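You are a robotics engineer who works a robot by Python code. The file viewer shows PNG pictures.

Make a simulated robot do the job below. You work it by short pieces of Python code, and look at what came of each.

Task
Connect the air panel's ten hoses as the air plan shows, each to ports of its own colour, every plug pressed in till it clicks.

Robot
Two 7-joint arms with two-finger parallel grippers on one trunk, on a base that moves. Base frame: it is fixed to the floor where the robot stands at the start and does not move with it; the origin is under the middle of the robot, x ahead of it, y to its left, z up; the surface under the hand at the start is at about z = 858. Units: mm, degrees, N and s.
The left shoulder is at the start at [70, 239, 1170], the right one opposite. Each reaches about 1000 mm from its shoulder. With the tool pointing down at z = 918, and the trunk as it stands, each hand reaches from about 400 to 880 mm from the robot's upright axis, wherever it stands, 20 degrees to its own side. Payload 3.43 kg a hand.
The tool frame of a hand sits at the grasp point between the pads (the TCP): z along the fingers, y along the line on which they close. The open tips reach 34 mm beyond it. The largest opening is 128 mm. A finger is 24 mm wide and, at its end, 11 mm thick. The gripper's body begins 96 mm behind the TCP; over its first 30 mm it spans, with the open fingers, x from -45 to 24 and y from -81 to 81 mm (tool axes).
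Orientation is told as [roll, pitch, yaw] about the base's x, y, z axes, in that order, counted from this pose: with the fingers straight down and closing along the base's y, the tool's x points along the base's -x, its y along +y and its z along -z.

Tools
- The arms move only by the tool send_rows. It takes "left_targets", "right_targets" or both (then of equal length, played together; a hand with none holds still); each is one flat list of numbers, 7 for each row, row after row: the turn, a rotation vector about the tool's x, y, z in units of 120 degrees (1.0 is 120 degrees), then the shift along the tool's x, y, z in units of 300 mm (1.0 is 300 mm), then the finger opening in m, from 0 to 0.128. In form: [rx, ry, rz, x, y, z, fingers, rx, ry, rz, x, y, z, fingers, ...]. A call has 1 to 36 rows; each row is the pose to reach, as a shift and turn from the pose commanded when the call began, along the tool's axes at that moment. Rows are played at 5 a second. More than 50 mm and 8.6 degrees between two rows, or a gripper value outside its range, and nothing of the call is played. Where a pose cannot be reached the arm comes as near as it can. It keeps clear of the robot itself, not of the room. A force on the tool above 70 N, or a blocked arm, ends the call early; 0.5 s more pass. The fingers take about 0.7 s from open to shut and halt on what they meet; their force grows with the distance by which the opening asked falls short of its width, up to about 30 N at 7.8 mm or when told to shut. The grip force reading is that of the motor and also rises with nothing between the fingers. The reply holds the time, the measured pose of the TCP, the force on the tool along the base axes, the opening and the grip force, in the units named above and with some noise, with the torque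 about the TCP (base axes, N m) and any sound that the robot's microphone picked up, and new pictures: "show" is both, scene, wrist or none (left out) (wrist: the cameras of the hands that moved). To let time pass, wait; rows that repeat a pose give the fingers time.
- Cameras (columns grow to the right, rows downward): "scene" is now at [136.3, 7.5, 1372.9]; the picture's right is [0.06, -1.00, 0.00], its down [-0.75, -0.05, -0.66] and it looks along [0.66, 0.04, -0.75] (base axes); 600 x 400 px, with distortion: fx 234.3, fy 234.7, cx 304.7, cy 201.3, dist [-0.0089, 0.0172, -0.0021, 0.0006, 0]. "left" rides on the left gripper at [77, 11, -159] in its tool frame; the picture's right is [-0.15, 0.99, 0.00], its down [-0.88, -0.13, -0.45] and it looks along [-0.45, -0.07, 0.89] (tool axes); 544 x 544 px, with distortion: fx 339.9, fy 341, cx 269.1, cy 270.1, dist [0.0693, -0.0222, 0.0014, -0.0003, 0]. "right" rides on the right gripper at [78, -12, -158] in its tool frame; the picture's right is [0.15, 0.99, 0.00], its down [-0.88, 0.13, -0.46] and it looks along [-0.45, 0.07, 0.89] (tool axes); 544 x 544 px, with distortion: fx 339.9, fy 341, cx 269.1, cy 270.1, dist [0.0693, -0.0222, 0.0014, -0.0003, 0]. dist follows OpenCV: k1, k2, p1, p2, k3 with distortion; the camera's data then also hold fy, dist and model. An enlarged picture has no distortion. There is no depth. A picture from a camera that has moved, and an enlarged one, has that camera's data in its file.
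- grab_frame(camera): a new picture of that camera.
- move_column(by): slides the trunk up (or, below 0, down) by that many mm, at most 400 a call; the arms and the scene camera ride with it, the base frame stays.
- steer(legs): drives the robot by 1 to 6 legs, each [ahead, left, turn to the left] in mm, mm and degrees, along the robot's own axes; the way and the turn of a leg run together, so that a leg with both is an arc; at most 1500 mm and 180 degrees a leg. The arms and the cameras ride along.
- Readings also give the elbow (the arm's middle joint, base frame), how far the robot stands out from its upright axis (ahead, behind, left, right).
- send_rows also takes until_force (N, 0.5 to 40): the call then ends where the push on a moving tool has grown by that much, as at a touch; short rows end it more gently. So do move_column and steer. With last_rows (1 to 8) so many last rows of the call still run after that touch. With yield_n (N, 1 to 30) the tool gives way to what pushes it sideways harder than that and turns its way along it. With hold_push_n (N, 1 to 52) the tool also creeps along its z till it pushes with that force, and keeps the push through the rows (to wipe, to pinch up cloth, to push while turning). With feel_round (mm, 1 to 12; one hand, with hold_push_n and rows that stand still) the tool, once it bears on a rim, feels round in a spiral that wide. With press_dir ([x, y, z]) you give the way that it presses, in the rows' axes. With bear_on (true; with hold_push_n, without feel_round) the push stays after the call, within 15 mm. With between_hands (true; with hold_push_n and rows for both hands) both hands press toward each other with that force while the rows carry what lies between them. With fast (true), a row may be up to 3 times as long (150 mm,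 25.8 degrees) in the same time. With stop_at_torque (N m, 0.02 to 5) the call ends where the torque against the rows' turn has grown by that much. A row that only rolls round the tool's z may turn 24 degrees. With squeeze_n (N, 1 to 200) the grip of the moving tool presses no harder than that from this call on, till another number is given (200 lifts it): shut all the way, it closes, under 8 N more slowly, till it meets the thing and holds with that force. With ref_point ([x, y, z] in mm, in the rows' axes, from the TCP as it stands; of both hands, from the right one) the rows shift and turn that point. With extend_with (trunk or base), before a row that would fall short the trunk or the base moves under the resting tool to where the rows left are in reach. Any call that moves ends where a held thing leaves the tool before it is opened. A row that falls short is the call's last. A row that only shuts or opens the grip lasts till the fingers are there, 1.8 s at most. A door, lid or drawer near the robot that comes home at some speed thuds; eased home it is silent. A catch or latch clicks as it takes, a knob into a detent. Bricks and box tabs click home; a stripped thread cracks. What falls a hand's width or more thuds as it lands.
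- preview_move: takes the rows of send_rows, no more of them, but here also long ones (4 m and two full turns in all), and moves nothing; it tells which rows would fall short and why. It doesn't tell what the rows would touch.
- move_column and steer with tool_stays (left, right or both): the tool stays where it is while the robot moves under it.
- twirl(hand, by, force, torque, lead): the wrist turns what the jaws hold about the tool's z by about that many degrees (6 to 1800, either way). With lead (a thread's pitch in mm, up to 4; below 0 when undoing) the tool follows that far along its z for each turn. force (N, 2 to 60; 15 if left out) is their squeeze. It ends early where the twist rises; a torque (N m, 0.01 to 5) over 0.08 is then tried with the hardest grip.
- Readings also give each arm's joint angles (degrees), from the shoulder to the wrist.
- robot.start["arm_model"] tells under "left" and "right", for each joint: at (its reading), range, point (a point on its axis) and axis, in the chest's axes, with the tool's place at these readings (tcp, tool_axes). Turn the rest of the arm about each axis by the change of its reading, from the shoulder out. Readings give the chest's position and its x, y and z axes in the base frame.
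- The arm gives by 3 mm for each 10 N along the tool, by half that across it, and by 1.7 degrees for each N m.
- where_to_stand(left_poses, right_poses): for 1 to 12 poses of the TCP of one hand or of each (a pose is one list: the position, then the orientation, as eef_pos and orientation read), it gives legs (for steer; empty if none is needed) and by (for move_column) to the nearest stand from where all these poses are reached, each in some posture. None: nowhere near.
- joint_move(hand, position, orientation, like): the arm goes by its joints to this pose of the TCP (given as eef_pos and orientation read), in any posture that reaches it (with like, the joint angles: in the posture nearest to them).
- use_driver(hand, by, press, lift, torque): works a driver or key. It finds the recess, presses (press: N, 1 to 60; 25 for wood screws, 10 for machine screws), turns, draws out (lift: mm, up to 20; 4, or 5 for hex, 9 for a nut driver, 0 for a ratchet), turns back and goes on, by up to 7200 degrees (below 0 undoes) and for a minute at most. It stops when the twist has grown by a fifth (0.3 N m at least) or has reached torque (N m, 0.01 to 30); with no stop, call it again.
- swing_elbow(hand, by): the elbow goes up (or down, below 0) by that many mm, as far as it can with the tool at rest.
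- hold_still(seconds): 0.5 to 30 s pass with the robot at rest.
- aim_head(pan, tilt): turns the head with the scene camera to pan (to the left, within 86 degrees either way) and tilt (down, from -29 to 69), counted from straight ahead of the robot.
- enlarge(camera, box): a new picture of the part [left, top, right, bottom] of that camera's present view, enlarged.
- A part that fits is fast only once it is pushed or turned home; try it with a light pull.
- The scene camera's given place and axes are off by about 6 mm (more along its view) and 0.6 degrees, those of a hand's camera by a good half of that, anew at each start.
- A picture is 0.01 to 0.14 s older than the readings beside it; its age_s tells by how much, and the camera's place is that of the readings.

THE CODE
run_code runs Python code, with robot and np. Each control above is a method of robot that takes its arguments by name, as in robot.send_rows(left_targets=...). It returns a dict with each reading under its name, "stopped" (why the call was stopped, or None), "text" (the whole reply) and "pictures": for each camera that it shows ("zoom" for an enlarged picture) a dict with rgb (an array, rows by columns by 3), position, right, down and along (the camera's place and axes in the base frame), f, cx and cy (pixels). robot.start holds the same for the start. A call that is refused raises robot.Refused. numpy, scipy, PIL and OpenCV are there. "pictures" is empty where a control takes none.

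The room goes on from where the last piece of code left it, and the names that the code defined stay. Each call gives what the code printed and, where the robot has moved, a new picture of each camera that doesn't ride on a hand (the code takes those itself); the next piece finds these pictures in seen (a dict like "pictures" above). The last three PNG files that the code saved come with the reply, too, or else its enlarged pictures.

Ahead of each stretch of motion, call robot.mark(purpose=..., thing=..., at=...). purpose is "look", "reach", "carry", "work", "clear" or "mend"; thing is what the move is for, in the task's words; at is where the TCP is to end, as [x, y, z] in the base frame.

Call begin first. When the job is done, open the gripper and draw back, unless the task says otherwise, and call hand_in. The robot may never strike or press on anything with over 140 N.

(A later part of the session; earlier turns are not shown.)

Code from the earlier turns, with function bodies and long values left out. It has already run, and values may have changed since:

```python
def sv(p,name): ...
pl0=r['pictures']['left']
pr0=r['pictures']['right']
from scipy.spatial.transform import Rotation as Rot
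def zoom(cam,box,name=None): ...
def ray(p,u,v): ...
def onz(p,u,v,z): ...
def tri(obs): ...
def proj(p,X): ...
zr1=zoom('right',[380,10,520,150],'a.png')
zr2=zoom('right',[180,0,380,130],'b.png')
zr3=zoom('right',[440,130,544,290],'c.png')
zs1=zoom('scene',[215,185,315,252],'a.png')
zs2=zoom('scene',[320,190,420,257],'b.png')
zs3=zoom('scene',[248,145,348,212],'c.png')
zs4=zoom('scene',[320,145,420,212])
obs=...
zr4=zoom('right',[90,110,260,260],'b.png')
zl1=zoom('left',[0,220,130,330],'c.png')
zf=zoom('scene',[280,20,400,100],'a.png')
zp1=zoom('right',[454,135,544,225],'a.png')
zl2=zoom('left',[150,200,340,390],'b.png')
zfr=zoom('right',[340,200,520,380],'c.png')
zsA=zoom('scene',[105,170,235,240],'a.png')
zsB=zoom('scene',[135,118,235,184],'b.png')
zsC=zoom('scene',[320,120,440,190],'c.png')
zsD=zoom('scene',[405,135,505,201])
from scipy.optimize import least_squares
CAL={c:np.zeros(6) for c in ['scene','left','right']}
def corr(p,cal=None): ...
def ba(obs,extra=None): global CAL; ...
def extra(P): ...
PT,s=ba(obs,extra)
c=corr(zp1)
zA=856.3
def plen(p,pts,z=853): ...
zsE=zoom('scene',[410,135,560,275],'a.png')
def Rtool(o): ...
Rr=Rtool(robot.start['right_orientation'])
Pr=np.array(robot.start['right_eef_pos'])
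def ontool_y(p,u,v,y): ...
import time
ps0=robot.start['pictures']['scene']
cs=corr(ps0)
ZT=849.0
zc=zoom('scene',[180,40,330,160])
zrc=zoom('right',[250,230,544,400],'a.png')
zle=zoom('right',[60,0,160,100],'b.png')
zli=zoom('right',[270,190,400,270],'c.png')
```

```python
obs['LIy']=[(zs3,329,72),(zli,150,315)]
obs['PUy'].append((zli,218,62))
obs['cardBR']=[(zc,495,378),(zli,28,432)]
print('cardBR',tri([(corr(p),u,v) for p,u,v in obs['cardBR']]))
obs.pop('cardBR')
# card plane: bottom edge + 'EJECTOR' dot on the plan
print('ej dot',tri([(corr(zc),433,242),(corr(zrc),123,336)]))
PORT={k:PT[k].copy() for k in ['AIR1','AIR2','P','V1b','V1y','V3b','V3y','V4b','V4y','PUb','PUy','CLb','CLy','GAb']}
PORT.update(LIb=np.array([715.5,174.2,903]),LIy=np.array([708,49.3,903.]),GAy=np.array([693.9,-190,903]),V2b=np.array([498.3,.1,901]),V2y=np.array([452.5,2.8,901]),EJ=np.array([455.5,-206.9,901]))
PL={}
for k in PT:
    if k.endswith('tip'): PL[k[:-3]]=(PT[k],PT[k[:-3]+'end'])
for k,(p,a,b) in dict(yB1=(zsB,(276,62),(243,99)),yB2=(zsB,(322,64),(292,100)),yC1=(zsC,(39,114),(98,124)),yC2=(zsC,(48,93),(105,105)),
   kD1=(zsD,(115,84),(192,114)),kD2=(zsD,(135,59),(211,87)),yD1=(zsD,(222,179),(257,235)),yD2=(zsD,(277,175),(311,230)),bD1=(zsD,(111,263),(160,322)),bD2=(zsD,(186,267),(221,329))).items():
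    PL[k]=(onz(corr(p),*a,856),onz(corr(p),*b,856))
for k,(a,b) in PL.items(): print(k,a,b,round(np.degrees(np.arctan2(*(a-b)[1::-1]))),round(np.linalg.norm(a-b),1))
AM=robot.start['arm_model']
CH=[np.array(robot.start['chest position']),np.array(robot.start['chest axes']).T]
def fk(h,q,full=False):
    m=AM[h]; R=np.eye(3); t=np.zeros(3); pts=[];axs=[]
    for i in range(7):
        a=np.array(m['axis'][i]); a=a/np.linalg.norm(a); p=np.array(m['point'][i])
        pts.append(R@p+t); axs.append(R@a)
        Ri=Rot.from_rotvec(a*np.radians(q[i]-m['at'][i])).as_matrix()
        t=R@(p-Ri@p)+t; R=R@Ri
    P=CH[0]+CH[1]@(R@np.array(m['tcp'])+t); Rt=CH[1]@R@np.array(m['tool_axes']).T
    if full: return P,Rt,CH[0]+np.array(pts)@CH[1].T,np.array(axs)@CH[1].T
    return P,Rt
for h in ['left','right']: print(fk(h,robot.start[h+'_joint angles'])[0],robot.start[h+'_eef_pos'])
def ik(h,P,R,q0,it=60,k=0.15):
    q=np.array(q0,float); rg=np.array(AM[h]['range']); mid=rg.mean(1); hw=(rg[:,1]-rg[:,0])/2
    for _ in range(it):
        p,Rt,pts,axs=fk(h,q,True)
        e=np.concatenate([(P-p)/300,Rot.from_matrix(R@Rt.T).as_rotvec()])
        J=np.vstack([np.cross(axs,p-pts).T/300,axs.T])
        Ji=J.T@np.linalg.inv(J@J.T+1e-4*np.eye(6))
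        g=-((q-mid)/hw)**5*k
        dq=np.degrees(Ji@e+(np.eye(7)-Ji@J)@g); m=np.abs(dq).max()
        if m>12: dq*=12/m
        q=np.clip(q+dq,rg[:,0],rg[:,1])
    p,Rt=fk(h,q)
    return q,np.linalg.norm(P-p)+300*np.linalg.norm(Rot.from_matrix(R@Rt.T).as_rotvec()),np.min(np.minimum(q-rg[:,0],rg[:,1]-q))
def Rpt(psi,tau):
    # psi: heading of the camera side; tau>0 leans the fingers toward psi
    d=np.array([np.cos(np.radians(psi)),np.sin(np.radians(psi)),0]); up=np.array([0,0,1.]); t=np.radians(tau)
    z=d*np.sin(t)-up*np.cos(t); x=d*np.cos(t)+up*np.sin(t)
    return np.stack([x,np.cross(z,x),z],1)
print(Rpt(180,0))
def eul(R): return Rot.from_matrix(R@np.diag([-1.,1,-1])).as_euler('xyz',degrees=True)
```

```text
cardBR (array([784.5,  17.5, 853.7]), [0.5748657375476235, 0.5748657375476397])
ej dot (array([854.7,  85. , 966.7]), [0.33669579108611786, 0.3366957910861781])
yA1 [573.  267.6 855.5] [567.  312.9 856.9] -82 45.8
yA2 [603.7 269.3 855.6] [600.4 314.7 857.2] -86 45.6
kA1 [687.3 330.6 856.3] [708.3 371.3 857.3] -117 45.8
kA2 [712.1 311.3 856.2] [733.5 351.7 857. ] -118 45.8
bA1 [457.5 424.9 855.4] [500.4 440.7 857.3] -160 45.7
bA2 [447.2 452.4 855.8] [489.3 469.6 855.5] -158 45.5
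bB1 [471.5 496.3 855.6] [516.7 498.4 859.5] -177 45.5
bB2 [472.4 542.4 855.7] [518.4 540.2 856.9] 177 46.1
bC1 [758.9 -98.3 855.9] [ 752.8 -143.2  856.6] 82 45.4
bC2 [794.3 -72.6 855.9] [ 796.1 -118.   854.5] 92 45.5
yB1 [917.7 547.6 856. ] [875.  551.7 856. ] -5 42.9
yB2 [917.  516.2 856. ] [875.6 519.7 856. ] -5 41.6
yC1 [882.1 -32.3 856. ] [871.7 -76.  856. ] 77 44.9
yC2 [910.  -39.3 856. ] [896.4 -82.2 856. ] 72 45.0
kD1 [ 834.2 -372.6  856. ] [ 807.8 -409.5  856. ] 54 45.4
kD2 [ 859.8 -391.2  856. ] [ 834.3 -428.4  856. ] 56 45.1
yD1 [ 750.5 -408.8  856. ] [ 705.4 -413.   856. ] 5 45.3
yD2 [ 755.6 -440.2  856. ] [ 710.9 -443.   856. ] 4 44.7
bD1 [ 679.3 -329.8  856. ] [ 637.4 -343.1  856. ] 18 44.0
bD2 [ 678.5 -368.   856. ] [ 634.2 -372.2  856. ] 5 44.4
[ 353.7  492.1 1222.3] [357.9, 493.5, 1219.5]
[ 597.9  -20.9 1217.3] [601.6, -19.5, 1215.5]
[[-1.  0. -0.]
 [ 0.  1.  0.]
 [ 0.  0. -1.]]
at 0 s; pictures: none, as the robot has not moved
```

```python
from scipy.spatial.transform import Slerp
HC=6.3; GT=25.
def gtool(al):
    a=np.radians(al); d=np.array([np.cos(a),0,np.sin(a)]); up=np.array([np.sin(a),0,-np.cos(a)])
    return np.array([-12,0,34.])+HC*up,d,up
def pickpose(tip,end,al,zc=856.3):
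    v=(tip-end)[:2]; psi=np.degrees(np.arctan2(v[1],v[0])); v=v/np.linalg.norm(v)
    mid=(tip+end)[:2]/2; G=np.r_[mid+v*(22.8-GT),zc]
    R=Rpt(psi,al); return G-R@gtool(al)[0],psi,al
def inspose(port,psi,al,gap=-10):
    R=Rpt(psi,al-90); g,d,_=gtool(al)
    return port+[0,0,gap]-R@(g+GT*d),psi,al-90
def simseq(h,seq,q0,verbose=True):
    q=np.array(q0,float); prev=seq[0][1]; out=[]
    for nm,cur in seq[1:]:
        n=int(max(np.linalg.norm(cur[0]-prev[0])/40,abs(cur[1]-prev[1])/7,abs(cur[2]-prev[2])/7,4)); we=0;wm=99;mq6=999;jump=0
        for s in np.linspace(0,1,n+1)[1:]:
            P=prev[0]*(1-s)+cur[0]*s+np.array([0,0,120*np.sin(np.pi*s)])
            q2,e,m=ik(h,P,Rpt(prev[1]*(1-s)+cur[1]*s,prev[2]*(1-s)+cur[2]*s),q,it=8); jump=max(jump,np.abs(q2-q).max()); q=q2
            we=max(we,e);wm=min(wm,m);mq6=min(mq6,abs(q[5]))
        pts=fk(h,q,True)[2]
        if verbose: print(f'{nm:6s} psi {cur[1]:5.0f} err {we:5.1f} marg {wm:4.0f} minq6 {mq6:4.0f} jump {jump:3.0f}',np.round(q),'elb',np.round(pts[3]))
        prev=cur
def pk(k,al=50,lo=-60):
    P,psi,t=pickpose(*PL[k],al); return (k,(P,(psi-lo)%360+lo,t))
def ins(k,psi,al=50): return (k,inspose(PORT[k],psi,al))
s0=('s',(np.array(robot.start['right_eef_pos']),180,0))
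simseq('right',[s0,pk('bC2'),ins('GAb',180),pk('bC1'),ins('V1b',180),pk('bD1'),ins('CLb',180),pk('bD2'),ins('V4b',180),pk('yC1'),ins('GAy',180),pk('yC2'),ins('V1y',180),pk('yD1'),ins('CLy',180),pk('yD2'),ins('V4y',180),pk('kD1'),ins('EJ',180),pk('kD2'),ins('AIR2',180)],robot.start['right_joint angles'])
s0=('s',(np.array(robot.start['left_eef_pos']),180,0))
simseq('left',[s0,pk('bB2'),ins('LIb',150),pk('bB1'),ins('V3b',150),pk('bA2'),ins('PUb',150),pk('bA1'),ins('V2b',150),pk('yA2'),ins('LIy',150),pk('yA1'),ins('V3y',150),pk('yB1'),ins('PUy',120),pk('yB2'),ins('V2y',150),pk('kA1'),ins('AIR1',180),pk('kA2'),ins('P',180)],robot.start['left_joint angles'])
```

```text
bC2    psi    92 err   0.1 marg    8 minq6   74 jump  14 [ 78.  20. -86.  36. -45.  74. -88.] elb [ 475. -358. 1089.]
GAb    psi   180 err   0.0 marg   23 minq6   74 jump  15 [  99.   24. -110.  112. -130.   74.  -81.] elb [ 472. -383. 1219.]
bC1    psi    82 err   0.0 marg   26 minq6   58 jump  13 [ 74.  36. -81.  66. -56.  58. -68.] elb [ 424. -462. 1072.]
V1b    psi   180 err   0.0 marg   14 minq6   65 jump  12 [ 108.   -2. -115.  130. -122.   87.  -42.] elb [ 480. -193. 1290.]
bD1    psi    18 err   0.0 marg   16 minq6   44 jump  14 [  58.   70.  -74.  120. -142.   44.   49.] elb [ 226. -630. 1082.]
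CLb    psi   180 err   0.0 marg   17 minq6   45 jump  15 [ 101.   22. -112.  127. -132.   82.  -67.] elb [ 472. -375. 1235.]
bD2    psi     5 err   0.0 marg   13 minq6   50 jump  13 [  57.   70.  -74.  122. -151.   53.   64.] elb [ 224. -630. 1081.]
V4b    psi   180 err  51.2 marg    0 minq6   51 jump  13 [ 104.   22. -118.  144. -134.   93.  -49.] elb [ 470. -373. 1251.]
yC1    psi    77 err   8.6 marg    0 minq6   73 jump  23 [ 79.   2. -76.   2. -53.  73. -89.] elb [ 493. -220. 1099.]
GAy    psi   180 err 1002.9 marg    0 minq6   71 jump  35 [  45.  -23.  -90.    2.  -79.   75. -172.] elb [340. -42. 900.]
yC2    psi    72 err 983.8 marg    0 minq6   68 jump  63 [ 78.   7. -69.  14. -63.  68. -80.] elb [ 492. -258. 1091.]
V1y    psi   180 err   5.4 marg    9 minq6   74 jump  13 [ 110.   -7. -115.  135. -119.   89.  -33.] elb [ 470. -154. 1301.]
yD1    psi     5 err   0.0 marg   11 minq6   45 jump  13 [  62.   66.  -75.  107. -142.   45.   53.] elb [ 252. -619. 1083.]
CLy    psi   180 err   0.0 marg   10 minq6   45 jump  15 [  95.   44. -106.  134. -137.   82.  -82.] elb [ 400. -514. 1189.]
yD2    psi     4 err   0.0 marg   12 minq6   42 jump  15 [  63.   68.  -76.  104. -140.   43.   51.] elb [ 245. -623. 1089.]
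V4y    psi   180 err 128.3 marg    0 minq6   43 jump  14 [ 107.   15. -121.  144. -133.   96.  -36.] elb [ 478. -324. 1273.]
kD1    psi    54 err  65.7 marg    0 minq6   57 jump  11 [ 72.  47. -76.  50. -53.  57. -70.] elb [ 370. -533. 1081.]
EJ     psi   180 err 204.8 marg    0 minq6   64 jump  16 [  96.   47. -114.  144. -144.   97.  -64.] elb [ 382. -534. 1191.]
kD2    psi    56 err 115.6 marg    0 minq6   66 jump  16 [ 75.  39. -76.  30. -50.  66. -80.] elb [ 412. -486. 1085.]
AIR2   psi   180 err   0.0 marg    7 minq6   68 jump  12 [ 107.  -16. -110.  111. -115.   86.  -48.] elb [ 458.  -91. 1280.]
bB2    psi   177 err 136.7 marg    0 minq6   98 jump  14 [ -66.  143.   22.   59.  135. -101.   -6.] elb [ 400.  490. 1283.]
LIb    psi   150 err  36.6 marg    0 minq6   26 jump  24 [-63. 142.  42. 110.  55. -26.  67.] elb [ 394.  486. 1306.]
bB1    psi   183 err 128.3 marg    0 minq6   28 jump  23 [ -66.  143.   24.   63.  139. -100.    3.] elb [ 401.  489. 1284.]
V3b    psi   150 err 289.0 marg    0 minq6   57 jump  15 [-66. 147.  61. 144.  37. -74. 117.] elb [ 419.  449. 1307.]
bA2    psi   202 err 183.5 marg    0 minq6   61 jump  17 [-66. 136.  26.  70. 147. -96.  20.] elb [ 371.  529. 1271.]
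PUb    psi   150 err   0.0 marg    1 minq6   35 jump  22 [-60. 136.  40. 127.  40. -35.  81.] elb [ 362.  523. 1309.]
bA1    psi   200 err 102.2 marg    0 minq6   33 jump  22 [-66. 138.  28.  71. 148. -96.  21.] elb [ 382.  514. 1277.]
V2b    psi   150 err 194.2 marg    0 minq6   57 jump  18 [-66. 147.  57. 144.  35. -69. 113.] elb [ 419.  450. 1305.]
yA2    psi   274 err 150.9 marg    0 minq6   47 jump  14 [-66. 123.  42.  91. 164. -47.  78.] elb [ 307.  589. 1248.]
LIy    psi   150 err 110.0 marg    0 minq6   37 jump  13 [-66. 147.  51. 111.  51. -37.  80.] elb [ 419.  452. 1303.]
yA1    psi   278 err  99.0 marg    0 minq6   41 jump  12 [-66. 118.  40.  99. 161. -41.  82.] elb [ 280.  609. 1236.]
V3y    psi   150 err 389.1 marg    0 minq6   45 jump  13 [-66. 147.  60. 144.  37. -81. 124.] elb [ 419.  449. 1307.]
yB1    psi    -5 err 421.7 marg    0 minq6   12 jump  28 [ -66.  124.   60.   65.  113.  -16. -172.] elb [ 318.  578. 1262.]
PUy    psi   120 err 177.4 marg    0 minq6   12 jump  36 [-52. 147.  20. 118. 123.  12.  -6.] elb [ 377.  464. 1370.]
yB2    psi    -5 err 274.4 marg    0 minq6    9 jump  36 [ -66.  132.   43.   65.  105.   -9. -168.] elb [ 359.  541. 1272.]
V2y    psi   150 err 298.2 marg    0 minq6    6 jump  36 [-66. 147.  57. 144.  34. -77. 119.] elb [ 419.  450. 1305.]
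kA1    psi   243 err 372.5 marg    0 minq6   63 jump  18 [-66. 143.  49.  40. 164. -97.  52.] elb [ 405.  477. 1295.]
AIR1   psi   180 err 246.6 marg    0 minq6   62 jump  18 [-65. 147.  46. 144.  37. -87. 135.] elb [ 417.  453. 1305.]
kA2    psi   242 err 411.9 marg    0 minq6   63 jump  18 [-66. 146.  52.  35. 163. -99.  53.] elb [ 416.  457. 1302.]
P      psi   180 err 287.5 marg    0 minq6   65 jump  15 [-66. 147.  55. 144.  45. -90. 139.] elb [ 419.  451. 1305.]
at 0 s; pictures: none, as the robot has not moved
```

```python
# fast batched kinematics
def rodb(a,th):
    K=np.array([[0,-a[2],a[1]],[a[2],0,-a[0]],[-a[1],a[0],0]])
    return np.eye(3)+np.sin(th)[:,None,None]*K+(1-np.cos(th))[:,None,None]*(K@K)
def fkb(h,Q,dz=0):
    m=AM[h]; n=len(Q); R=np.tile(np.eye(3),(n,1,1)); t=np.zeros((n,3)); pts=[];axs=[]
    for i in range(7):
        a=np.array(m['axis'][i]); a=a/np.linalg.norm(a); p=np.array(m['point'][i])
        pts.append(R@p+t); axs.append(R@a)
        Ri=rodb(a,np.radians(Q[:,i]-m['at'][i]))
        t=np.einsum('nij,nj->ni',R,p-Ri@p)+t; R=R@Ri
    c=CH[0]+[0,0,dz]
    return c+(R@np.array(m['tcp'])+t)@CH[1].T, CH[1]@R@np.array(m['tool_axes']).T, c+np.stack(pts,1)@CH[1].T, np.stack(axs,1)@CH[1].T
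def ikall(h,P,R,dz=0,n=300,seed=0):
    rg=np.array(AM[h]['range']); Q=np.random.default_rng(seed).uniform(rg[:,0],rg[:,1],(n,7))
    for _ in range(40):
        p,Rt,pts,axs=fkb(h,Q,dz)
        e=np.concatenate([(P-p)/300,Rot.from_matrix(R@Rt.transpose(0,2,1)).as_rotvec()],1)
        J=np.concatenate([np.cross(axs,p[:,None]-pts).transpose(0,2,1)/300,axs.transpose(0,2,1)],1)
        dq=np.degrees(np.einsum('nji,nj->ni',J,np.linalg.solve(J@J.transpose(0,2,1)+1e-3*np.eye(6),e[...,None])[...,0]))
        dq*=np.minimum(1,30/np.maximum(np.abs(dq).max(1),1e-9))[:,None]
        Q=Q+dq
        Q=(Q+180)%360-180
    p,Rt,pts,axs=fkb(h,Q,dz)
    ok=np.linalg.norm(P-p,axis=1)+300*np.linalg.norm(Rot.from_matrix(R@Rt.transpose(0,2,1)).as_rotvec(),axis=1)<2
    Q=Q[ok];pts=pts[ok]
    Q2=Q.copy(); Q2[:,4]=(Q[:,4]+360)%360-180; Q2[:,5]*=-1; Q2[:,6]=(Q[:,6]+360)%360-180
    Q=np.vstack([Q,Q2]); pts=np.vstack([pts,pts])
    mg=np.minimum(Q-rg[:,0],rg[:,1]-Q).min(1)
    return Q,mg,pts[:,3]
def best(h,pose,dz=0):
    Q,mg,el=ikall(h,pose[0],Rpt(pose[1],pose[2]),dz); sg=1 if h=='left' else -1; out=''
    for s in (1,-1):
        m=(Q[:,5]*s>0)&(el[:,2]>1020)&(sg*el[:,1]>200)&(Q[:,3]>0)
        if m.any():
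            i=np.argmax(np.where(m,mg,-999)); out+=f' | {mg[i]:4.0f} '+' '.join(f'{x:4.0f}' for x in Q[i])
        else: out+=' | none'+' '*35
    return out
for dz in (0,120):
    print('dz',dz)
    for k in ['bB2','bA1','yA1','kA2','yB1']: print('L',k,best('left',pk(k)[1],dz))
    for k in ['V3y','P','LIb']:
        for psi in (0,45,90,135,180): print('L',k,psi,best('left',ins(k,psi)[1],dz))
```

```text
dz 0
L bB2  |   20   92    3  121   57   29   95  129 |   18   89    2  115   57 -145  -97  -54
L bA1  |   17   98    0  130   70   36   98  147 |   17   98    0  130   70 -144  -98  -33
L yA1  |   45   40   63  -43   99  -67   68  -64 |   45   40   63  -43   99  113  -68  116
L kA2  | none                                    | none                                   
L yB1  |   49   80   49  -96   51  -79   26   -9 |   30   88    7  116   51  -51  -55   91
L V3y 0  |   28   98    5 -111   81  -41   87   65 |   27   96    6 -108   81  137  -88 -113
L V3y 45  |   41   95   24 -106  103  -49   58  106 |   41   86   26  -94  103  122  -66  -67
L V3y 90  |   13  117   23 -134  129 -106   11 -159 |   15  109   29 -124  129   80  -21   12
L V3y 135  |   -1  117   10 -130  145 -152   57  -63 |   -1  117   10 -130  145   28  -57  117
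L V3y 180  |   -3   83   -0  -96  136 -129  118  -51 |   -3   83   -0  -96  136   51 -118  129
L P 0  |   26  103   20 -120   86  -41   89   52 |   25  103   20 -120   86  139  -89 -128
L P 45  |   42   94   41 -104  102  -49   71   94 |   38   87   42  -94  102  126  -76  -82
L P 90  |   19  108   52 -124  125  -68   32  144 |   19  108   52 -124  125  112  -32  -36
L P 135  |   -3  125   34 -149  147 -165   40  -76 |   -3  125   34 -149  147   15  -40  104
L P 180  |   -6   71   26  -84  150 -140  120  -74 |   -6   71   26  -84  150   40 -120  106
L LIb 0  | none                                    | none                                   
L LIb 45  | none                                    | none                                   
L LIb 90  |   50   88   41  -96   73  -52   65  111 |   45   81   41  -82   73  119  -70  -65
L LIb 135  |    9  114   42 -136  104  -90   19 -163 |   40   96   49 -107  104   82  -38   14
L LIb 180  |   30   91   39 -100  114 -133   74  -96 |   30   75   39  -78  114   42  -85   73
dz 120
L bB2  |   19   79    8  123   42   36   96  136 |   19   79    8  123   42 -144  -96  -44
L bA1  |   16   84    3  131   58   44   96  151 |   17   83   44 -127   58  133  -98   23
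L yA1  |   55   36   59  -52   89  -65   60  -77 |   52   33   57  -46   89  112  -62  104
L kA2  | none                                    | none                                   
L yB1  |   31   52   30  -12   33 -125   42  -37 |   31   51   28   -4   33   50  -44  141
L V3y 0  |   28   82    5 -106   75  -55   87   64 |   28   82    5 -106   75  125  -87 -116
L V3y 45  |   47   74   24  -94   97  -68   65  108 |   47   74   24  -94   97  112  -65  -72
L V3y 90  |   18   95   26 -129  123 -127   19 -153 |   21   91   29 -122  123   60  -24   17
L V3y 135  |    6   55   27  -89  137 -158   82 -119 |    7   97    9 -136  137   13  -65  114
L V3y 180  |    7   78   -1 -115  130 -143  108  -47 |    7   78   -1 -115  130   37 -108  133
L P 0  |   29   89   19 -117   81  -52   86   51 |   29   89   19 -117   81  128  -86 -129
L P 45  |   46   79   39 -100   96  -59   69   90 |   45   77   40  -97   96  119  -70  -89
L P 90  |   24   89   51 -119  120  -82   28  144 |   24   89   51 -119  120   98  -28  -36
L P 135  |    4   80   50 -116  140 -160   53 -111 |    4   99   38 -143  140    5  -48   97
L P 180  |    2   65   29 -103  142 -161  107  -72 |    2   46   30  -81  142   11 -113   87
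L LIb 0  | none                                    | none                                   
L LIb 45  | none                                    | none                                   
L LIb 90  |   54   76   38  -93   66  -55   60  103 |   49   70   38  -79   66  114  -66  -73
L LIb 135  |   19   95   43 -125   99 -111   19 -153 |   45   75   48  -95   99   69  -36   13
L LIb 180  |   19   95   32 -126  109 -145   58  -75 |   35   62   38  -79  109   29  -77   73
at 0 s; pictures: none, as the robot has not moved
```

```python
# analytic swivel IK: q4 from wrist distance, then shoulder and wrist from the rotations
def prep(h):
    m=AM[h]; q=np.zeros((1,7)); P,R,pts,axs=fkb(h,q)
    pts=(pts[0]-CH[0])@CH[1]; axs=axs[0]@CH[1]; P=(P[0]-CH[0])@CH[1]; R=CH[1].T@R[0]
    return dict(P=P,R=R,pts=pts,axs=axs)
Z={h:prep(h) for h in AM}
with np.printoptions(precision=3):
    for h in Z: print(Z[h])
```

```text
{'P': array([  69.412,  239.033, -999.971]), 'R': array([[-1.   ,  0.   ,  0.003],
       [ 0.   ,  1.   ,  0.002],
       [-0.003,  0.002, -1.   ]]), 'pts': array([[  66.301,  161.301,    0.8  ],
       [  66.321,  237.401,    0.997],
       [  66.706,  237.556, -127.551],
       [ 100.291,  238.053, -427.291],
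       [  67.95 ,  238.271, -535.123],
       [  68.698,  238.627, -763.965],
       [  68.84 ,  238.777, -818.967]]), 'axs': array([[-0.   , -1.   , -0.002],
       [ 1.   , -0.   ,  0.003],
       [-0.003, -0.002,  1.   ],
       [-0.   , -1.   , -0.002],
       [-0.003, -0.002,  1.   ],
       [-0.   , -1.   , -0.002],
       [-0.003, -0.002,  1.   ]])}
{'P': array([   69.485,  -239.681, -1000.863]), 'R': array([[-1.   ,  0.   ,  0.003],
       [ 0.   ,  1.   ,  0.002],
       [-0.003,  0.002, -1.   ]]), 'pts': array([[  66.3  , -165.3  ,    0.3  ],
       [  66.327, -241.4  ,    0.161],
       [  66.691, -241.2  , -128.362],
       [ 100.287, -240.698, -428.209],
       [  68.094, -240.526, -536.041],
       [  68.822, -240.054, -764.857],
       [  68.938, -239.96 , -819.859]]), 'axs': array([[-0.   , -1.   , -0.002],
       [-1.   , -0.   , -0.003],
       [ 0.003,  0.002, -1.   ],
       [ 0.   , -1.   , -0.002],
       [ 0.003,  0.002, -1.   ],
       [-0.   , -1.   , -0.002],
       [ 0.003,  0.002, -1.   ]])}
at 0 s; pictures: none, as the robot has not moved
```

```python
SW=np.radians(np.arange(0,360,4.))
def aik(h,P,R,stand=(0,0,0,0)):
    # returns Q (n,7), elbow (n,3) in floor frame; stand = x,y,heading,dz
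    sg=1 if h=='left' else -1
    B=Rot.from_euler('z',stand[2],degrees=True).as_matrix(); o=np.array([stand[0],stand[1],stand[3]])
    Pl=B.T@(P-o); Rl=B.T@R
    S=np.array([70,sg*239.,1170]); W=Pl-236*Rl[:,2]-S; D=np.linalg.norm(W)
    a=np.array([32.5,0,-428.5]); b=np.array([-32.5,0,-336.7]); la,lb=np.linalg.norm(a),np.linalg.norm(b)
    c=(D*D-la*la-lb*lb)/(2*la*lb)
    if abs(c)>=1: return None
    q4=np.arccos(c)+np.arctan2(32.5,428.5)+np.arctan2(32.5,336.7)
    R4=Rot.from_rotvec([0,-q4,0]).as_matrix(); w0=a+R4@b
    R0=Rot.align_vectors([W/D],[w0/D])[0]
    Rs=(Rot.from_rotvec(np.outer(SW,W/D))*R0)
    e=Rs.as_euler('YXZ',degrees=True); q123=np.c_[-e[:,0],sg*e[:,1],e[:,2]]
    alt=np.c_[q123[:,0]+180,180-q123[:,1],q123[:,2]+180]
    Rm=Rs.as_matrix(); Rw=Rot.from_matrix((Rm@R4).transpose(0,2,1)@Rl@np.diag([-1.,1,-1])).as_euler('ZYZ',degrees=True)
    w1=np.c_[Rw[:,0],-Rw[:,1],Rw[:,2]]; w2=np.c_[Rw[:,0]+180,Rw[:,1],Rw[:,2]+180]
    Q=np.vstack([np.c_[s,np.full(len(SW),np.degrees(q4)),w] for s in (q123,alt) for w in (w1,w2)])
    Q=(Q+180)%360-180; el=np.tile((S+Rm@a)@B.T+o,(4,1))
    return Q,el
import warnings; warnings.filterwarnings('ignore')
def abest(h,pose,stand=(0,0,0,0),br=None):
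    r=aik(h,pose[0],Rpt(pose[1],pose[2]),stand)
    if r is None: return -50,None
    Q,el=r; rg=np.array(AM[h]['range']); M=np.minimum(Q-rg[:,0],rg[:,1]-Q); M[:,3]=np.minimum(Q[:,3]-20,144-Q[:,3]); mg=M.min(1)
    sg=1 if h=='left' else -1
    ok=(el[:,2]>1010)&(sg*(el[:,1]-stand[1])>180)
    if br: ok&=Q[:,5]*br>0
    if not ok.any(): return -50,None
    i=np.argmax(np.where(ok,mg,-999)); return mg[i],Q[i]
m,q=abest('left',pk('yA1')[1]); print(m,q,fk('left',q)[0]-pk('yA1')[1][0])
m,q=abest('right',pk('bC1')[1]); print(m,q,fk('right',q)[0]-pk('bC1')[1][0])
import itertools
def scan(h,picks,inss,heads=(0,)):
    res=[]
    for st in itertools.product(range(-90,121,30),[s*(1 if h=='left' else -1) for s in (0,60,120,180)],heads,(-80,0,80,160)):
        a=[abest(h,pk(k,al)[1],st)[0] for k,al in picks]
        b=[max(abest(h,ins(k,p)[1],st)[0] for p in ps) for k,ps in inss]
        res.append((min(a+b),st,np.round(a),np.round(b)))
    res.sort(key=lambda r:-r[0])
    for r in res[:6]: print(r)
    for r in [r for r in res if r[1][1]==0][:3]: print('y0',r)
t=time.time()
scan('left',[('bB1',45),('bA1',45),('yA2',50),('yB2',50),('kA1',40)],[('V3y',(180,)),('V2y',(180,)),('P',(180,90)),('AIR1',(90,180)),('LIy',(135,180))])
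scan('right',[('bC2',50),('bD1',50),('yC1',50),('yD2',50),('kD1',50)],[('V1y',(180,)),('V4y',(180,)),('EJ',(180,270,0)),('AIR2',(180,270)),('GAb',(180,225))])
print(time.time()-t)
```

```text
45.47994469451726 [ 40.2  62.8 -42.6  98.5 113.5 -67.7 116.1] [ 0.   0.8 -0.5]
46.43401768312651 [  69.5   34.7   72.    66.4 -116.4  -61.6 -114.9] [-536.5 -826.2  199.5]
(np.float64(1.2687170685111369), (0, 0, 0, 0), array([22., 20., 55., 37.,  8.]), array([ 8.,  1., 19., 18., 38.]))
(np.float64(0.6249701661977269), (0, 0, 0, -80), array([21., 19., 51., 41., 14.]), array([ 7.,  1., 18., 17., 38.]))
(np.float64(0.14713518218616173), (30, 0, 0, 80), array([22., 22., 54., 39., 17.]), array([ 0.,  2., 17., 16., 36.]))
(np.float64(-2.764959208476057), (60, 0, 0, 160), array([22., 26., 57., 37., 19.]), array([-3.,  5., 18., 17., 35.]))
(np.float64(-4.737661591038403), (30, 60, 0, 160), array([22., 28., 57., 36., 14.]), array([-5.,  5., 23., 19., 43.]))
(np.float64(-7.337351554883526), (30, 0, 0, 0), array([21., 19., 49., 46., 25.]), array([-7., -2., 13., 13., 33.]))
y0 (np.float64(1.2687170685111369), (0, 0, 0, 0), array([22., 20., 55., 37.,  8.]), array([ 8.,  1., 19., 18., 38.]))
y0 (np.float64(0.6249701661977269), (0, 0, 0, -80), array([21., 19., 51., 41., 14.]), array([ 7.,  1., 18., 17., 38.]))
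y0 (np.float64(0.14713518218616173), (30, 0, 0, 80), array([22., 22., 54., 39., 17.]), array([ 0.,  2., 17., 16., 36.]))
(np.float64(-3.30107789211894), (60, 0, 0, 160), array([22., 30.,  5., 44., 31.]), array([-2., -3., 31., 33., 34.]))
(np.float64(-9.078245859832691), (30, 0, 0, 80), array([22., 26.,  4., 40., 33.]), array([ 1., -9., 28., 32., 34.]))
(np.float64(-9.88434006766748), (90, 0, 0, 160), array([35., 26., 25., 39., 40.]), array([-10.,  -6.,  33.,  29.,  29.]))
(np.float64(-11.275738244701415), (0, 0, 0, -80), array([23., 21.,  3., 37., 35.]), array([  9., -11.,  21.,  34.,  36.]))
(np.float64(-13.725263589384497), (60, 0, 0, 80), array([35., 21., 25., 36., 42.]), array([-14., -12.,  30.,  28.,  28.]))
(np.float64(-14.423564191824084), (30, 0, 0, 0), array([32., 20., 19., 35., 40.]), array([ -6., -14.,  26.,  29.,  31.]))
y0 (np.float64(-3.30107789211894), (60, 0, 0, 160), array([22., 30.,  5., 44., 31.]), array([-2., -3., 31., 33., 34.]))
y0 (np.float64(-9.078245859832691), (30, 0, 0, 80), array([22., 26.,  4., 40., 33.]), array([ 1., -9., 28., 32., 34.]))
y0 (np.float64(-9.88434006766748), (90, 0, 0, 160), array([35., 26., 25., 39., 40.]), array([-10.,  -6.,  33.,  29.,  29.]))
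4.342175245285034
at 0 s; pictures: none, as the robot has not moved
```

```python
_aik=aik
def aik(h,P,R,stand=(0,0,0,0)):
    r=_aik(h,P,R,stand)
    if r is not None and h=='right': r[0][:,[2,4,6]]*=-1
    return r
m,q=abest('right',pk('bC1')[1]); print(fk('right',q)[0]-pk('bC1')[1][0])
for st in [(0,0,0,0),(40,0,0,60)]:
  print('stand',st)
  for h,ks,br in [('left',['V3y','V3b','V2y','V1y','P','AIR1','PUy','PUb','LIy','LIb'],-1),('right',['V1y','V1b','V2y','V4y','V4b','EJ','AIR2','CLb','CLy','GAb','GAy'],1)]:
    ps=list(range(-90,271,30))
    print(h,' '*3,' '.join(f'{p:8d}' for p in ps))
    for k in ks:
        row=[]
        for p in ps:
            m,q=abest(h,ins(k,p)[1],st,br); row.append(f'{m:4.0f}/{abs(q[5]):3.0f}' if q is not None and m>0 else '       -')
        print(f'{k:9s}',' '.join(row))
  for k in PL:
    h='left' if PL[k][0][1]>0 else 'right'
    print(k,[ (al,round(abest(h,pk(k,al)[1],st,-1 if h=='left' else 1)[0])) for al in (40,50)],end='; ')
  print()
```

```text
[-0.3  0.1 -0.3]
stand (0, 0, 0, 0)
left          -90      -60      -30        0       30       60       90      120      150      180      210      240      270
V3y              -        -    5/110   27/ 88   37/ 78   32/ 79   15/ 68    3/ 80        -    8/105        -        -        -
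V3b              -        -        -   22/ 93   34/ 81   42/ 71   24/ 67   10/ 75    6/102   13/101        -        -        -
V2y              -        -   21/ 94   26/ 89   36/ 79   31/ 79   14/ 69        -        -    1/113        -        -        -
V1y          4/108   14/ 99   23/ 92   27/ 88   35/ 80   30/ 83   14/ 67        -        -        -    8/106        -    4/108
P            1/112   12/103   20/ 95   26/ 89   32/ 83   35/ 79   19/ 70    3/ 68        -        -    6/109        -    1/112
AIR1         3/112   13/101   20/ 93   25/ 89   31/ 84   33/ 80   18/ 77    2/ 69        -        -        -        -    3/112
PUy          2/113        -        -    8/107   22/ 93   38/ 76   45/ 69   27/ 69   17/ 82   19/ 96   27/ 88   20/ 93    2/113
PUb         13/ 90    5/ 95        -    9/106   18/ 97   32/ 82   49/ 65   30/ 70   17/ 75   13/100   21/ 92   22/ 91   13/ 90
LIy              -        -        -        -        -   27/ 88   51/ 64   46/ 66   34/ 77   35/ 80   30/ 85   19/ 94        -
LIb         18/ 96        -        -        -        -   21/ 94   44/ 70   48/ 66   34/ 73   30/ 84   31/ 84   24/ 91   18/ 96
right          -90      -60      -30        0       30       60       90      120      150      180      210      240      270
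V1y         10/  7   34/ 44   41/ 74   27/ 87        -        -        -        -        -    9/101    1/ 62    4/ 39   10/  7
V1b         13/ 11   43/ 53   38/ 75   23/ 92        -        -        -        -        -   14/ 84    7/ 52   11/ 32   13/ 11
V2y          0/  1   31/ 46   42/ 73   30/ 85   20/ 95        -        -        -        -    2/ 86        -    0/ 37    0/  1
V4y         12/ 27   28/ 52   38/ 77   28/ 87   23/ 91   23/ 92   21/ 91   18/ 91    2/ 86        -        -        -   12/ 27
V4b         21/ 33   37/ 61   35/ 80   25/ 90   20/ 94   19/ 96   21/ 92   22/ 89    8/ 74        -        -    5/ 27   21/ 33
EJ          18/ 44   33/ 66   33/ 82   24/ 91   21/ 94   20/ 93   20/ 91    8/ 72        -        -        -    3/ 32   18/ 44
AIR2        13/  5   35/ 61   23/ 85        -        -        -        -        -        -        -   22/ 80   23/ 36   13/  5
CLb         38/ 44   44/ 71   26/ 89   10/105        -        -    5/110   21/ 93   27/ 88   17/ 67   16/ 47   19/ 27   38/ 44
CLy         45/ 55   38/ 76   22/ 93   12/102   11/103   15/ 99   19/ 96   22/ 91   18/ 84   10/ 65   13/ 43   11/ 12   45/ 55
GAb         49/ 56   30/ 80        -        -        -        -        -   21/ 93   30/ 84   32/ 71   32/ 48    8/ 13   49/ 56
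GAy         51/ 64   29/ 86        -        -        -    9/106   18/ 97   24/ 91   30/ 85   25/ 63   30/ 42   19/ 30   51/ 64
yA1 [(40, 42), (50, 45)]; yA2 [(40, 48), (50, 45)]; kA1 [(40, 8), (50, -50)]; kA2 [(40, -50), (50, -50)]; bA1 [(40, 19), (50, 17)]; bA2 [(40, 22), (50, 16)]; bB1 [(40, 20), (50, 17)]; bB2 [(40, 22), (50, 17)]; bC1 [(40, 48), (50, 46)]; bC2 [(40, 21), (50, 16)]; yB1 [(40, 19), (50, 31)]; yB2 [(40, 26), (50, 27)]; yC1 [(40, -50), (50, -50)]; yC2 [(40, -50), (50, -50)]; kD1 [(40, 30), (50, 30)]; kD2 [(40, 10), (50, 10)]; yD1 [(40, 39), (50, 24)]; yD2 [(40, 41), (50, 26)]; bD1 [(40, 28), (50, 24)]; bD2 [(40, 26), (50, 16)]; 
stand (40, 0, 0, 60)
left          -90      -60      -30        0       30       60       90      120      150      180      210      240      270
V3y              -        -   16/ 99   30/ 83   43/ 70   27/ 77   11/ 68        -        -        -        -        -        -
V3b              -        -        -   27/ 87   40/ 75   36/ 78   19/ 69    6/ 77    3/104   11/103        -        -        -
V2y              -    4/111   23/ 92   33/ 82   40/ 73   25/ 81   10/ 68        -        -        -        -        -        -
V1y          9/106   21/ 94   26/ 89   33/ 81   39/ 74   25/ 85    9/ 69        -        -        -    0/113        -    9/106
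P            8/107   18/ 95   25/ 90   30/ 84   38/ 77   29/ 86   14/ 71        -        -        -    4/109        -    8/107
AIR1        10/103   19/ 94   23/ 92   28/ 85   37/ 78   27/ 87   13/ 78        -        -        -        -    4/ 77   10/103
PUy          1/113        -    8/107   18/ 97   28/ 87   43/ 70   39/ 76   22/ 71   13/ 85   15/ 99   24/ 89   12/100    1/113
PUb          5/ 81    0/ 86    7/107   17/ 98   25/ 89   38/ 77   43/ 70   25/ 71   12/ 76    9/100   17/ 96   15/ 99    5/ 81
LIy              -        -        -        -        -   36/ 79   56/ 59   39/ 70   29/ 79   30/ 83   28/ 87   20/ 94        -
LIb         18/ 95   12/102        -        -        -   30/ 85   49/ 64   42/ 72   28/ 74   24/ 89   28/ 87   24/ 91   18/ 95
right          -90      -60      -30        0       30       60       90      120      150      180      210      240      270
V1y         12/ 17   29/ 35   43/ 71   29/ 84   10/105        -        -        -        -        -        -    1/ 54   12/ 17
V1b         15/ 14   37/ 45   41/ 73   27/ 87        -        -        -        -        -   12/102    4/ 69    7/ 46   15/ 14
V2y         10/ 18   26/ 38   41/ 67   34/ 80   23/ 92        -        -        -        -    1/107        -        -   10/ 18
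V4y          8/ 32   23/ 42   35/ 68   32/ 83   26/ 89   24/ 90   20/ 92   14/101    0/103        -        -        -    8/ 32
V4b         16/ 25   31/ 52   40/ 75   30/ 85   24/ 91   22/ 93   21/ 93   20/ 95    5/ 90        -        -    1/ 32   16/ 25
EJ          14/ 35   28/ 57   37/ 78   28/ 87   24/ 90   22/ 92   19/ 94    4/ 73        -        -        -        -   14/ 35
AIR2        24/ 19   36/ 57   25/ 79        -        -        -        -        -        -        -   20/ 87   19/ 51   24/ 19
CLb         34/ 38   48/ 67   33/ 82   19/ 96   13/102    6/109   11/104   20/ 93   24/ 89   13/ 73   12/ 57   21/ 28   34/ 38
CLy         39/ 46   43/ 71   29/ 86   19/ 95   17/ 98   17/ 96   19/ 93   21/ 93   13/ 86    5/ 72    9/ 45    7/  6   39/ 46
GAb         46/ 50   41/ 74    9/ 98        -        -        -        -   21/ 93   28/ 87   27/ 73   27/ 61   11/ 13   46/ 50
GAy         54/ 61   36/ 79   16/ 99        -    6/109   14/100   19/ 96   24/ 91   27/ 88   20/ 65   24/ 40   13/ 21   54/ 61
yA1 [(40, 38), (50, 42)]; yA2 [(40, 46), (50, 48)]; kA1 [(40, 25), (50, -1)]; kA2 [(40, 15), (50, -50)]; bA1 [(40, 24), (50, 20)]; bA2 [(40, 22), (50, 22)]; bB1 [(40, 20), (50, 21)]; bB2 [(40, 22), (50, 23)]; bC1 [(40, 56), (50, 53)]; bC2 [(40, 34), (50, 30)]; yB1 [(40, 31), (50, 29)]; yB2 [(40, 30), (50, 25)]; yC1 [(40, 17), (50, 17)]; yC2 [(40, 5), (50, 8)]; kD1 [(40, 39), (50, 38)]; kD2 [(40, 25), (50, 24)]; yD1 [(40, 29), (50, 18)]; yD2 [(40, 31), (50, 19)]; bD1 [(40, 24), (50, 19)]; bD2 [(40, 21), (50, 9)];
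at 0 s; pictures: none, as the robot has not moved
```

```python
LP=[('bB1',50),('bB2',50),('bA1',50),('yA2',50),('yB1',50),('kA1',45),('kA2',45)]
LI=[('V3y',70),('V2y',70),('V2b',20),('V3b',60),('P',70),('AIR1',70),('LIy',150),('LIb',150),('PUy',80),('PUb',150)]
RP=[('bC2',50),('bD1',50),('bD2',50),('yC1',50),('yC2',50),('yD2',50),('kD2',50)]
RI=[('V1y',-65),('V1b',-45),('V4y',-65),('V4b',-45),('EJ',-45),('AIR2',-60),('GAb',-70),('GAy',-70),('CLb',-60),('CLy',-60)]
res=[]
for st in itertools.product(range(0,141,20),(0,),(0,),(-60,0,60,120,180)):
    v=[[round(abest('left',pk(k,a)[1],st,-1)[0]) for k,a in LP],[round(abest('left',ins(k,p)[1],st,-1)[0]) for k,p in LI],[round(abest('right',pk(k,a)[1],st,1)[0]) for k,a in RP],[round(abest('right',ins(k,p)[1],st,1)[0]) for k,p in RI]]
    res.append((min(sum(v,[])),st,v))
res.sort(key=lambda r:-r[0])
for r in res[:10]: print(r)
```

```text
(10, (40, 0, 0, 0), [[19, 21, 20, 46, 28, 19, 12], [19, 18, 32, 34, 22, 21, 27, 26, 43, 10], [36, 18, 14, 25, 18, 24, 30], [24, 44, 18, 36, 31, 36, 46, 41, 46, 41]])
(9, (40, 0, 0, -60), [[17, 19, 18, 41, 27, 17, 14], [19, 17, 28, 33, 22, 20, 26, 25, 43, 9], [39, 15, 13, 29, 23, 30, 34], [23, 43, 18, 36, 30, 36, 44, 37, 45, 38]])
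(8, (60, 0, 0, 60), [[20, 22, 19, 47, 27, 23, 16], [18, 17, 37, 32, 21, 19, 25, 24, 41, 9], [38, 18, 8, 27, 21, 18, 32], [22, 42, 17, 35, 29, 36, 50, 44, 50, 43]])
(7, (140, 0, 0, 180), [[23, 23, 28, 46, 45, 34, 32], [16, 14, 43, 27, 17, 16, 21, 20, 34, 7], [47, 15, 8, 40, 36, 13, 39], [19, 36, 14, 29, 24, 33, 55, 53, 43, 44]])
(6, (60, 0, 0, -60), [[17, 18, 18, 40, 26, 20, 18], [15, 14, 30, 29, 18, 17, 22, 22, 38, 6], [46, 12, 10, 37, 32, 27, 41], [20, 39, 14, 32, 27, 36, 45, 39, 46, 40]])
(6, (60, 0, 0, 0), [[18, 20, 20, 43, 26, 22, 20], [16, 14, 33, 30, 19, 17, 23, 22, 39, 6], [43, 15, 13, 33, 28, 23, 37], [20, 40, 15, 32, 27, 36, 47, 42, 47, 42]])
(6, (80, 0, 0, 60), [[19, 21, 19, 43, 27, 26, 24], [15, 13, 39, 28, 17, 16, 22, 21, 37, 6], [44, 16, 6, 36, 31, 18, 38], [19, 38, 14, 31, 26, 35, 50, 45, 47, 45]])
(6, (120, 0, 0, 180), [[21, 23, 27, 49, 41, 31, 24], [18, 17, 42, 30, 20, 19, 24, 23, 37, 10], [41, 16, 6, 33, 28, 14, 34], [22, 39, 17, 32, 28, 34, 55, 51, 47, 48]])
(5, (100, 0, 0, 180), [[21, 24, 26, 52, 39, 23, 14], [21, 19, 43, 34, 23, 22, 27, 26, 41, 13], [35, 16, 5, 25, 19, 14, 27], [25, 43, 20, 35, 31, 35, 55, 50, 51, 51]])
(3, (80, 0, 0, 0), [[18, 19, 19, 39, 26, 24, 22], [13, 11, 35, 26, 15, 14, 19, 19, 35, 3], [49, 12, 10, 41, 36, 22, 43], [17, 36, 11, 29, 24, 35, 49, 43, 45, 42]])
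at 0 s; pictures: none, as the robot has not moved
```

```python
from scipy.interpolate import PchipInterpolator
ST={'r':robot.start}
def upd(r):
    ST['r']={**ST['r'],**{k:v for k,v in r.items() if k!='pictures'}}; return r
def cur(h): return np.array(ST['r'][h+'_eef_pos'],float),Rtool(ST['r'][h+'_orientation'])
PSI={'left':180.,'right':180.}; OPN={'left':128.,'right':128.}
def curpt(h):
    P,R=cur(h); y=R[:,1]; psi=np.degrees(np.arctan2(y[1],y[0]))+90
    psi=PSI[h]+(psi-PSI[h]+180)%360-180
    d=np.array([np.cos(np.radians(psi)),np.sin(np.radians(psi)),0])
    return P,psi,np.degrees(np.arctan2(R[:,2]@d,-R[2,2]))
def path(h,wps,vmm=44,vdeg=7.9,acc=0.34):
    P,psi,tau=curpt(h)
    W=np.array([[*P,psi,tau,OPN[h]]]+[[*w[0],w[1],w[2],w[3] if len(w)>3 else np.nan] for w in wps])
    for i in range(1,len(W)):
        if np.isnan(W[i,5]): W[i,5]=W[i-1,5]
    def met(A):
        D=np.diff(A,axis=0); return np.maximum(np.maximum(np.linalg.norm(D[:,:3],axis=1)/vmm,np.hypot(D[:,3],D[:,4])/vdeg),1e-4)
    s=np.r_[0,np.cumsum(np.sqrt(met(W))*0+met(W))]
    f=PchipInterpolator(s,W); u=np.linspace(0,s[-1],600); A=f(u); m=np.r_[0,np.cumsum(met(A))]; L=m[-1]
    n=1
    while True:
        v=np.minimum(1,np.minimum(np.arange(1,n+1),np.arange(n,0,-1))*acc)
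        if v.sum()>=L: break
        n+=1
    return f(np.interp(np.cumsum(v)/v.sum()*L,m,u))
def torows(h,A,base=None):
    P0,R0=base or cur(h); rows=[]
    for a in A:
        rows+=[*(Rot.from_matrix(R0.T@Rpt(a[3],a[4])).as_rotvec(degrees=True)/120),*(R0.T@(a[:3]-P0)/300),float(np.clip(a[5],0,128))/1000]
    return [float(x) for x in rows]
def rep(h,r=None):
    r=r or ST['r']; P,psi,tau=curpt(h)
    print(h,'t',r.get('time'),'pos',P,'psi %.1f tau %.1f'%(psi,tau),'F',r.get(h+'_force'),'T',r.get(h+'_wrist_torque'),'open',r.get(h+'_opening'),'grip',r.get(h+'_grip_force'),'q',r.get(h+'_joint angles'),'stopped',r.get('stopped'))
    ex=[l for l in r['text'].split('\n') if not any(l.startswith(k) for k in ['left_','right_','time','trunk','robot x','stands','chest','head pan'])]
    if ex: print('  ',ex)
def prev(h,wps,**k):
    A=path(h,wps,**k)
    if len(A)>36: A=A[np.round(np.linspace(0,len(A)-1,36)).astype(int)]
    r=robot.preview_move(**{h+'_targets':torows(h,A)}); print(len(A),'rows:',r['text']); return r
def go(h,wps,vmm=44,vdeg=7.9,acc=0.34,hold=0,**kw):
    A=path(h,wps,vmm,vdeg,acc)
    if hold: A=np.vstack([A]+[A[-1:]]*hold)
    while len(A):
        n=len(A) if len(A)<=36 else min(36,len(A)-3)
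        r=upd(robot.send_rows(**{h+'_targets':torows(h,A[:n])},**kw)); PSI[h]=A[n-1,3]; OPN[h]=A[n-1,5]; A=A[n:]
        if r['stopped']: break
    rep(h,r); print('   err',cur(h)[0]-wps[-1][0]); return r
def zoomc(cam,box,name=None):
    p=zoom(cam,box,name); p['cam']=cam; return p
def grab(cam,name=None):
    p=robot.grab_frame(camera=cam)['pictures'][cam]; p['cam']=cam
    if name: sv(p,name)
    return p
def look(cam,X,w=None,name=None):
    p=grab(cam); u,v=proj(corr(p),X); H,Wd=p['rgb'].shape[:2]
    w=w or Wd/6; hh=w*H/Wd
    l=int(np.clip(u-w/2,0,Wd-w)); t=int(np.clip(v-hh/2,0,H-hh))
    return zoomc(cam,[l,t,l+int(w),t+int(hh)],name)
robot.mark(purpose='reach',thing='air panel and hoses',at=[656,-20,1215])
r=upd(robot.steer(legs=[[55,0,0]])); print(r['text'])
```

```text
time: 1.9
left_eef_pos: [414.1, 494.0, 1219.0]
left_orientation: [-0.1, 0.1, 0.0]
left_force: [-0.6, 0.3, -0.7]
left_wrist_torque: [0.01, 0.02, -0.02]
left_opening: 128.0
left_grip_force: 0.1
left_joint angles: [15.3, 120.7, 7.3, 114.1, 127.3, -97.7, 24.5]
left_elbow: [97.6, 604.6, 1391.2]
right_eef_pos: [657.8, -19.1, 1216.3]
right_orientation: [-0.1, 0.1, -0.2]
right_force: [0.7, -0.3, -0.7]
right_wrist_torque: [0.01, 0.0, -0.01]
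right_opening: 128.1
right_grip_force: 0.0
right_joint angles: [109.2, 12.6, -74.6, 78.0, -74.5, 112.3, -108.9]
right_elbow: [524.2, -301.4, 1319.9]
trunk travel left (down, up): [-650.0, 290.0]
robot x, y, heading: [58.3, 2.4, -0.1]
stands out: [653.0, 299.0, 694.0, 380.0]
chest position: [59.6, 2.5, 1169.0]
chest axes: [[1.0, 0.0001, -0.0031], [-0.0002, 1.0, -0.0017], [0.0031, 0.0017, 1.0]]
head pan, tilt: [3.6, 48.7]
at 2 s; pictures: scene
```

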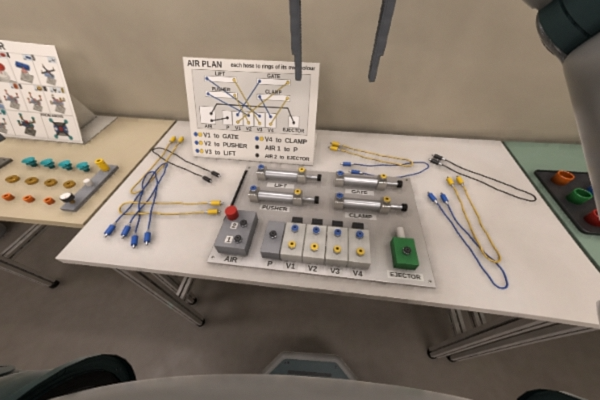

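```python
CH[0]=np.array(ST['r']['chest position']); CH[1]=np.array(ST['r']['chest axes']).T
from scipy.ndimage import map_coordinates
from scipy.optimize import minimize
def samp(p,q,X):
    d=X-q['position']; z=d@q['along']; u=q['cx']+q['f']*(d@q['right'])/z; v=q['cy']+q['f']*(d@q['down'])/z
    im=p.setdefault('fl',np.asarray(p['rgb'],np.float32))
    return np.stack([map_coordinates(im[...,c],[v,u],order=1,mode='nearest') for c in range(3)],-1)
RR=np.arange(1.5,6.6,0.25); TH=np.linspace(0,2*np.pi,40,endpoint=False)
RING=np.stack([np.outer(RR,np.cos(TH)),np.outer(RR,np.sin(TH)),np.zeros((len(RR),40))],-1)
def findbore(p,X,rng=4):
    q=corr(p); X=np.array(X,float)
    def sc(o):
        I=samp(p,q,X+[o[0],o[1],0]+RING); return ((I-I.mean(1,keepdims=True))**2).sum()/(((I-I.mean((0,1)))**2).sum()+2e4)
    g=np.arange(-rng,rng+.01,0.5); o=min(((a,b) for a in g for b in g),key=sc)
    r=minimize(sc,o,method='Nelder-Mead',options=dict(xatol=.01,fatol=1e-4,initial_simplex=np.array(o)+np.array([[0,0],[.3,0],[0,.3]])))
    return proj(q,X+[*r.x,0]),r.x,r.fun
def slim(p): return {k:v for k,v in p.items() if k not in('rgb','fl')}
AO={k:[] for k in PORT}
def survey(cam,keys=None,thr=0.3,rng=4,add=True):
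    p0=grab(cam); q0=corr(p0); H,Wd=p0['rgb'].shape[:2]; out={}
    for k in keys or PORT:
        if (PORT[k]-q0['position'])@q0['along']<30: continue
        u,v=proj(q0,PORT[k])
        if not(8<u<Wd-8 and 8<v<H-8): continue
        w=Wd//6; hh=H//6; l=int(np.clip(u-w/2,0,Wd-w)); t=int(np.clip(v-hh/2,0,H-hh))
        p=zoomc(cam,[l,t,l+w,t+hh]); uv,o,f=findbore(p,PORT[k],rng)
        if f<thr:
            out[k]=(o,f)
            if add: AO[k].append((slim(p),*uv))
    print(cam,' '.join(f'{k}({o[0]:.1f},{o[1]:.1f}|{f:.2f})' for k,(o,f) in out.items())); return out
for c in ['scene','left','right']: survey(c)
for p in [zs1,zs2,zs3,zs4,zr1,zr2,zr3,zr4,zl1,zli]:
    q=corr(p); H,Wd=p['rgb'].shape[:2]; s=''
    for k in PORT:
        u,v=proj(q,PORT[k])
        if 12<u<Wd-12 and 12<v<H-12:
            uv,o,f=findbore(p,PORT[k],2)
            if f<0.3: AO[k].append((slim(p),*uv)); s+=f' {k}({o[0]:.1f},{o[1]:.1f}|{f:.2f})'
    print(p['cam'],s)
grab('right','a.png'); grab('left','b.png')
```

```text
scene AIR1(0.7,0.3|0.02) AIR2(0.4,0.1|0.01) P(0.5,0.1|0.01) V1b(0.5,0.1|0.01) V1y(0.3,0.1|0.00) V3b(0.3,0.1|0.01) V3y(0.4,-0.1|0.00) V4b(0.4,-0.0|0.01) V4y(0.6,0.0|0.00) PUb(0.8,-0.1|0.01) PUy(0.5,0.1|0.00) CLb(0.6,0.2|0.01) CLy(0.3,0.2|0.00) GAb(0.2,0.2|0.01) LIb(0.4,-0.0|0.02) LIy(0.8,0.2|0.01) GAy(0.6,0.4|0.01) V2b(0.5,0.0|0.00) V2y(0.5,0.0|0.00) EJ(0.7,0.3|0.01)
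left AIR1(-0.3,-1.6|0.02) AIR2(-0.4,-1.6|0.01) P(-0.7,-2.2|0.02) PUy(-0.1,-2.4|0.00)
right AIR2(0.1,-0.5|0.02) V1b(0.1,0.0|0.01) PUb(-0.1,-0.5|0.01) PUy(-0.1,-0.1|0.01) CLb(-0.1,0.1|0.01) CLy(-0.0,0.3|0.01) GAb(-0.2,0.1|0.01) LIb(-0.2,-0.5|0.01) LIy(-0.1,-0.0|0.00) GAy(-0.0,0.4|0.00) V2b(0.1,-0.0|0.01)
scene  AIR1(0.3,0.4|0.02) AIR2(0.1,0.3|0.02) P(0.2,0.2|0.02) V1b(0.1,0.3|0.01) V1y(0.0,0.3|0.00)
scene  V3b(0.0,0.2|0.01) V3y(0.2,-0.0|0.00) V4b(0.2,-0.0|0.01) V4y(0.1,0.0|0.00) EJ(-0.1,0.3|0.02)
scene  V1b(0.0,0.3|0.01) PUb(0.5,0.1|0.01) PUy(0.2,0.3|0.01) CLb(0.3,0.3|0.01) GAb(0.2,0.3|0.02) LIb(0.4,0.1|0.03) LIy(0.5,0.4|0.01)
scene  CLb(0.3,0.2|0.01) CLy(0.1,0.1|0.01) GAb(0.2,0.2|0.02) GAy(0.3,0.4|0.01)
right  AIR1(0.0,-0.1|0.02) AIR2(-0.1,-0.2|0.02) P(-0.2,-0.1|0.02)
right  V1b(-0.2,-0.1|0.01) V1y(-0.3,-0.2|0.00) V3b(-0.3,-0.2|0.01) V3y(-0.1,-0.3|0.00) V4b(-0.1,-0.2|0.01) V4y(-0.1,-0.2|0.01) PUy(-0.2,-0.2|0.00) CLb(-0.1,-0.2|0.02) V2b(-0.1,-0.2|0.01) V2y(-0.1,-0.2|0.00)
right  PUb(-0.1,-0.4|0.02)
right  CLb(-0.0,-0.1|0.01) CLy(-0.0,-0.1|0.00) GAb(-0.1,-0.1|0.01)
left  AIR1(0.3,0.0|0.01) AIR2(0.1,-0.0|0.15) P(0.1,-0.4|0.01) V1b(0.1,-0.3|0.01)
right  PUy(-0.1,-0.1|0.00) LIy(0.1,-0.0|0.00)
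at 2 s; pictures: a.png, b.png
```

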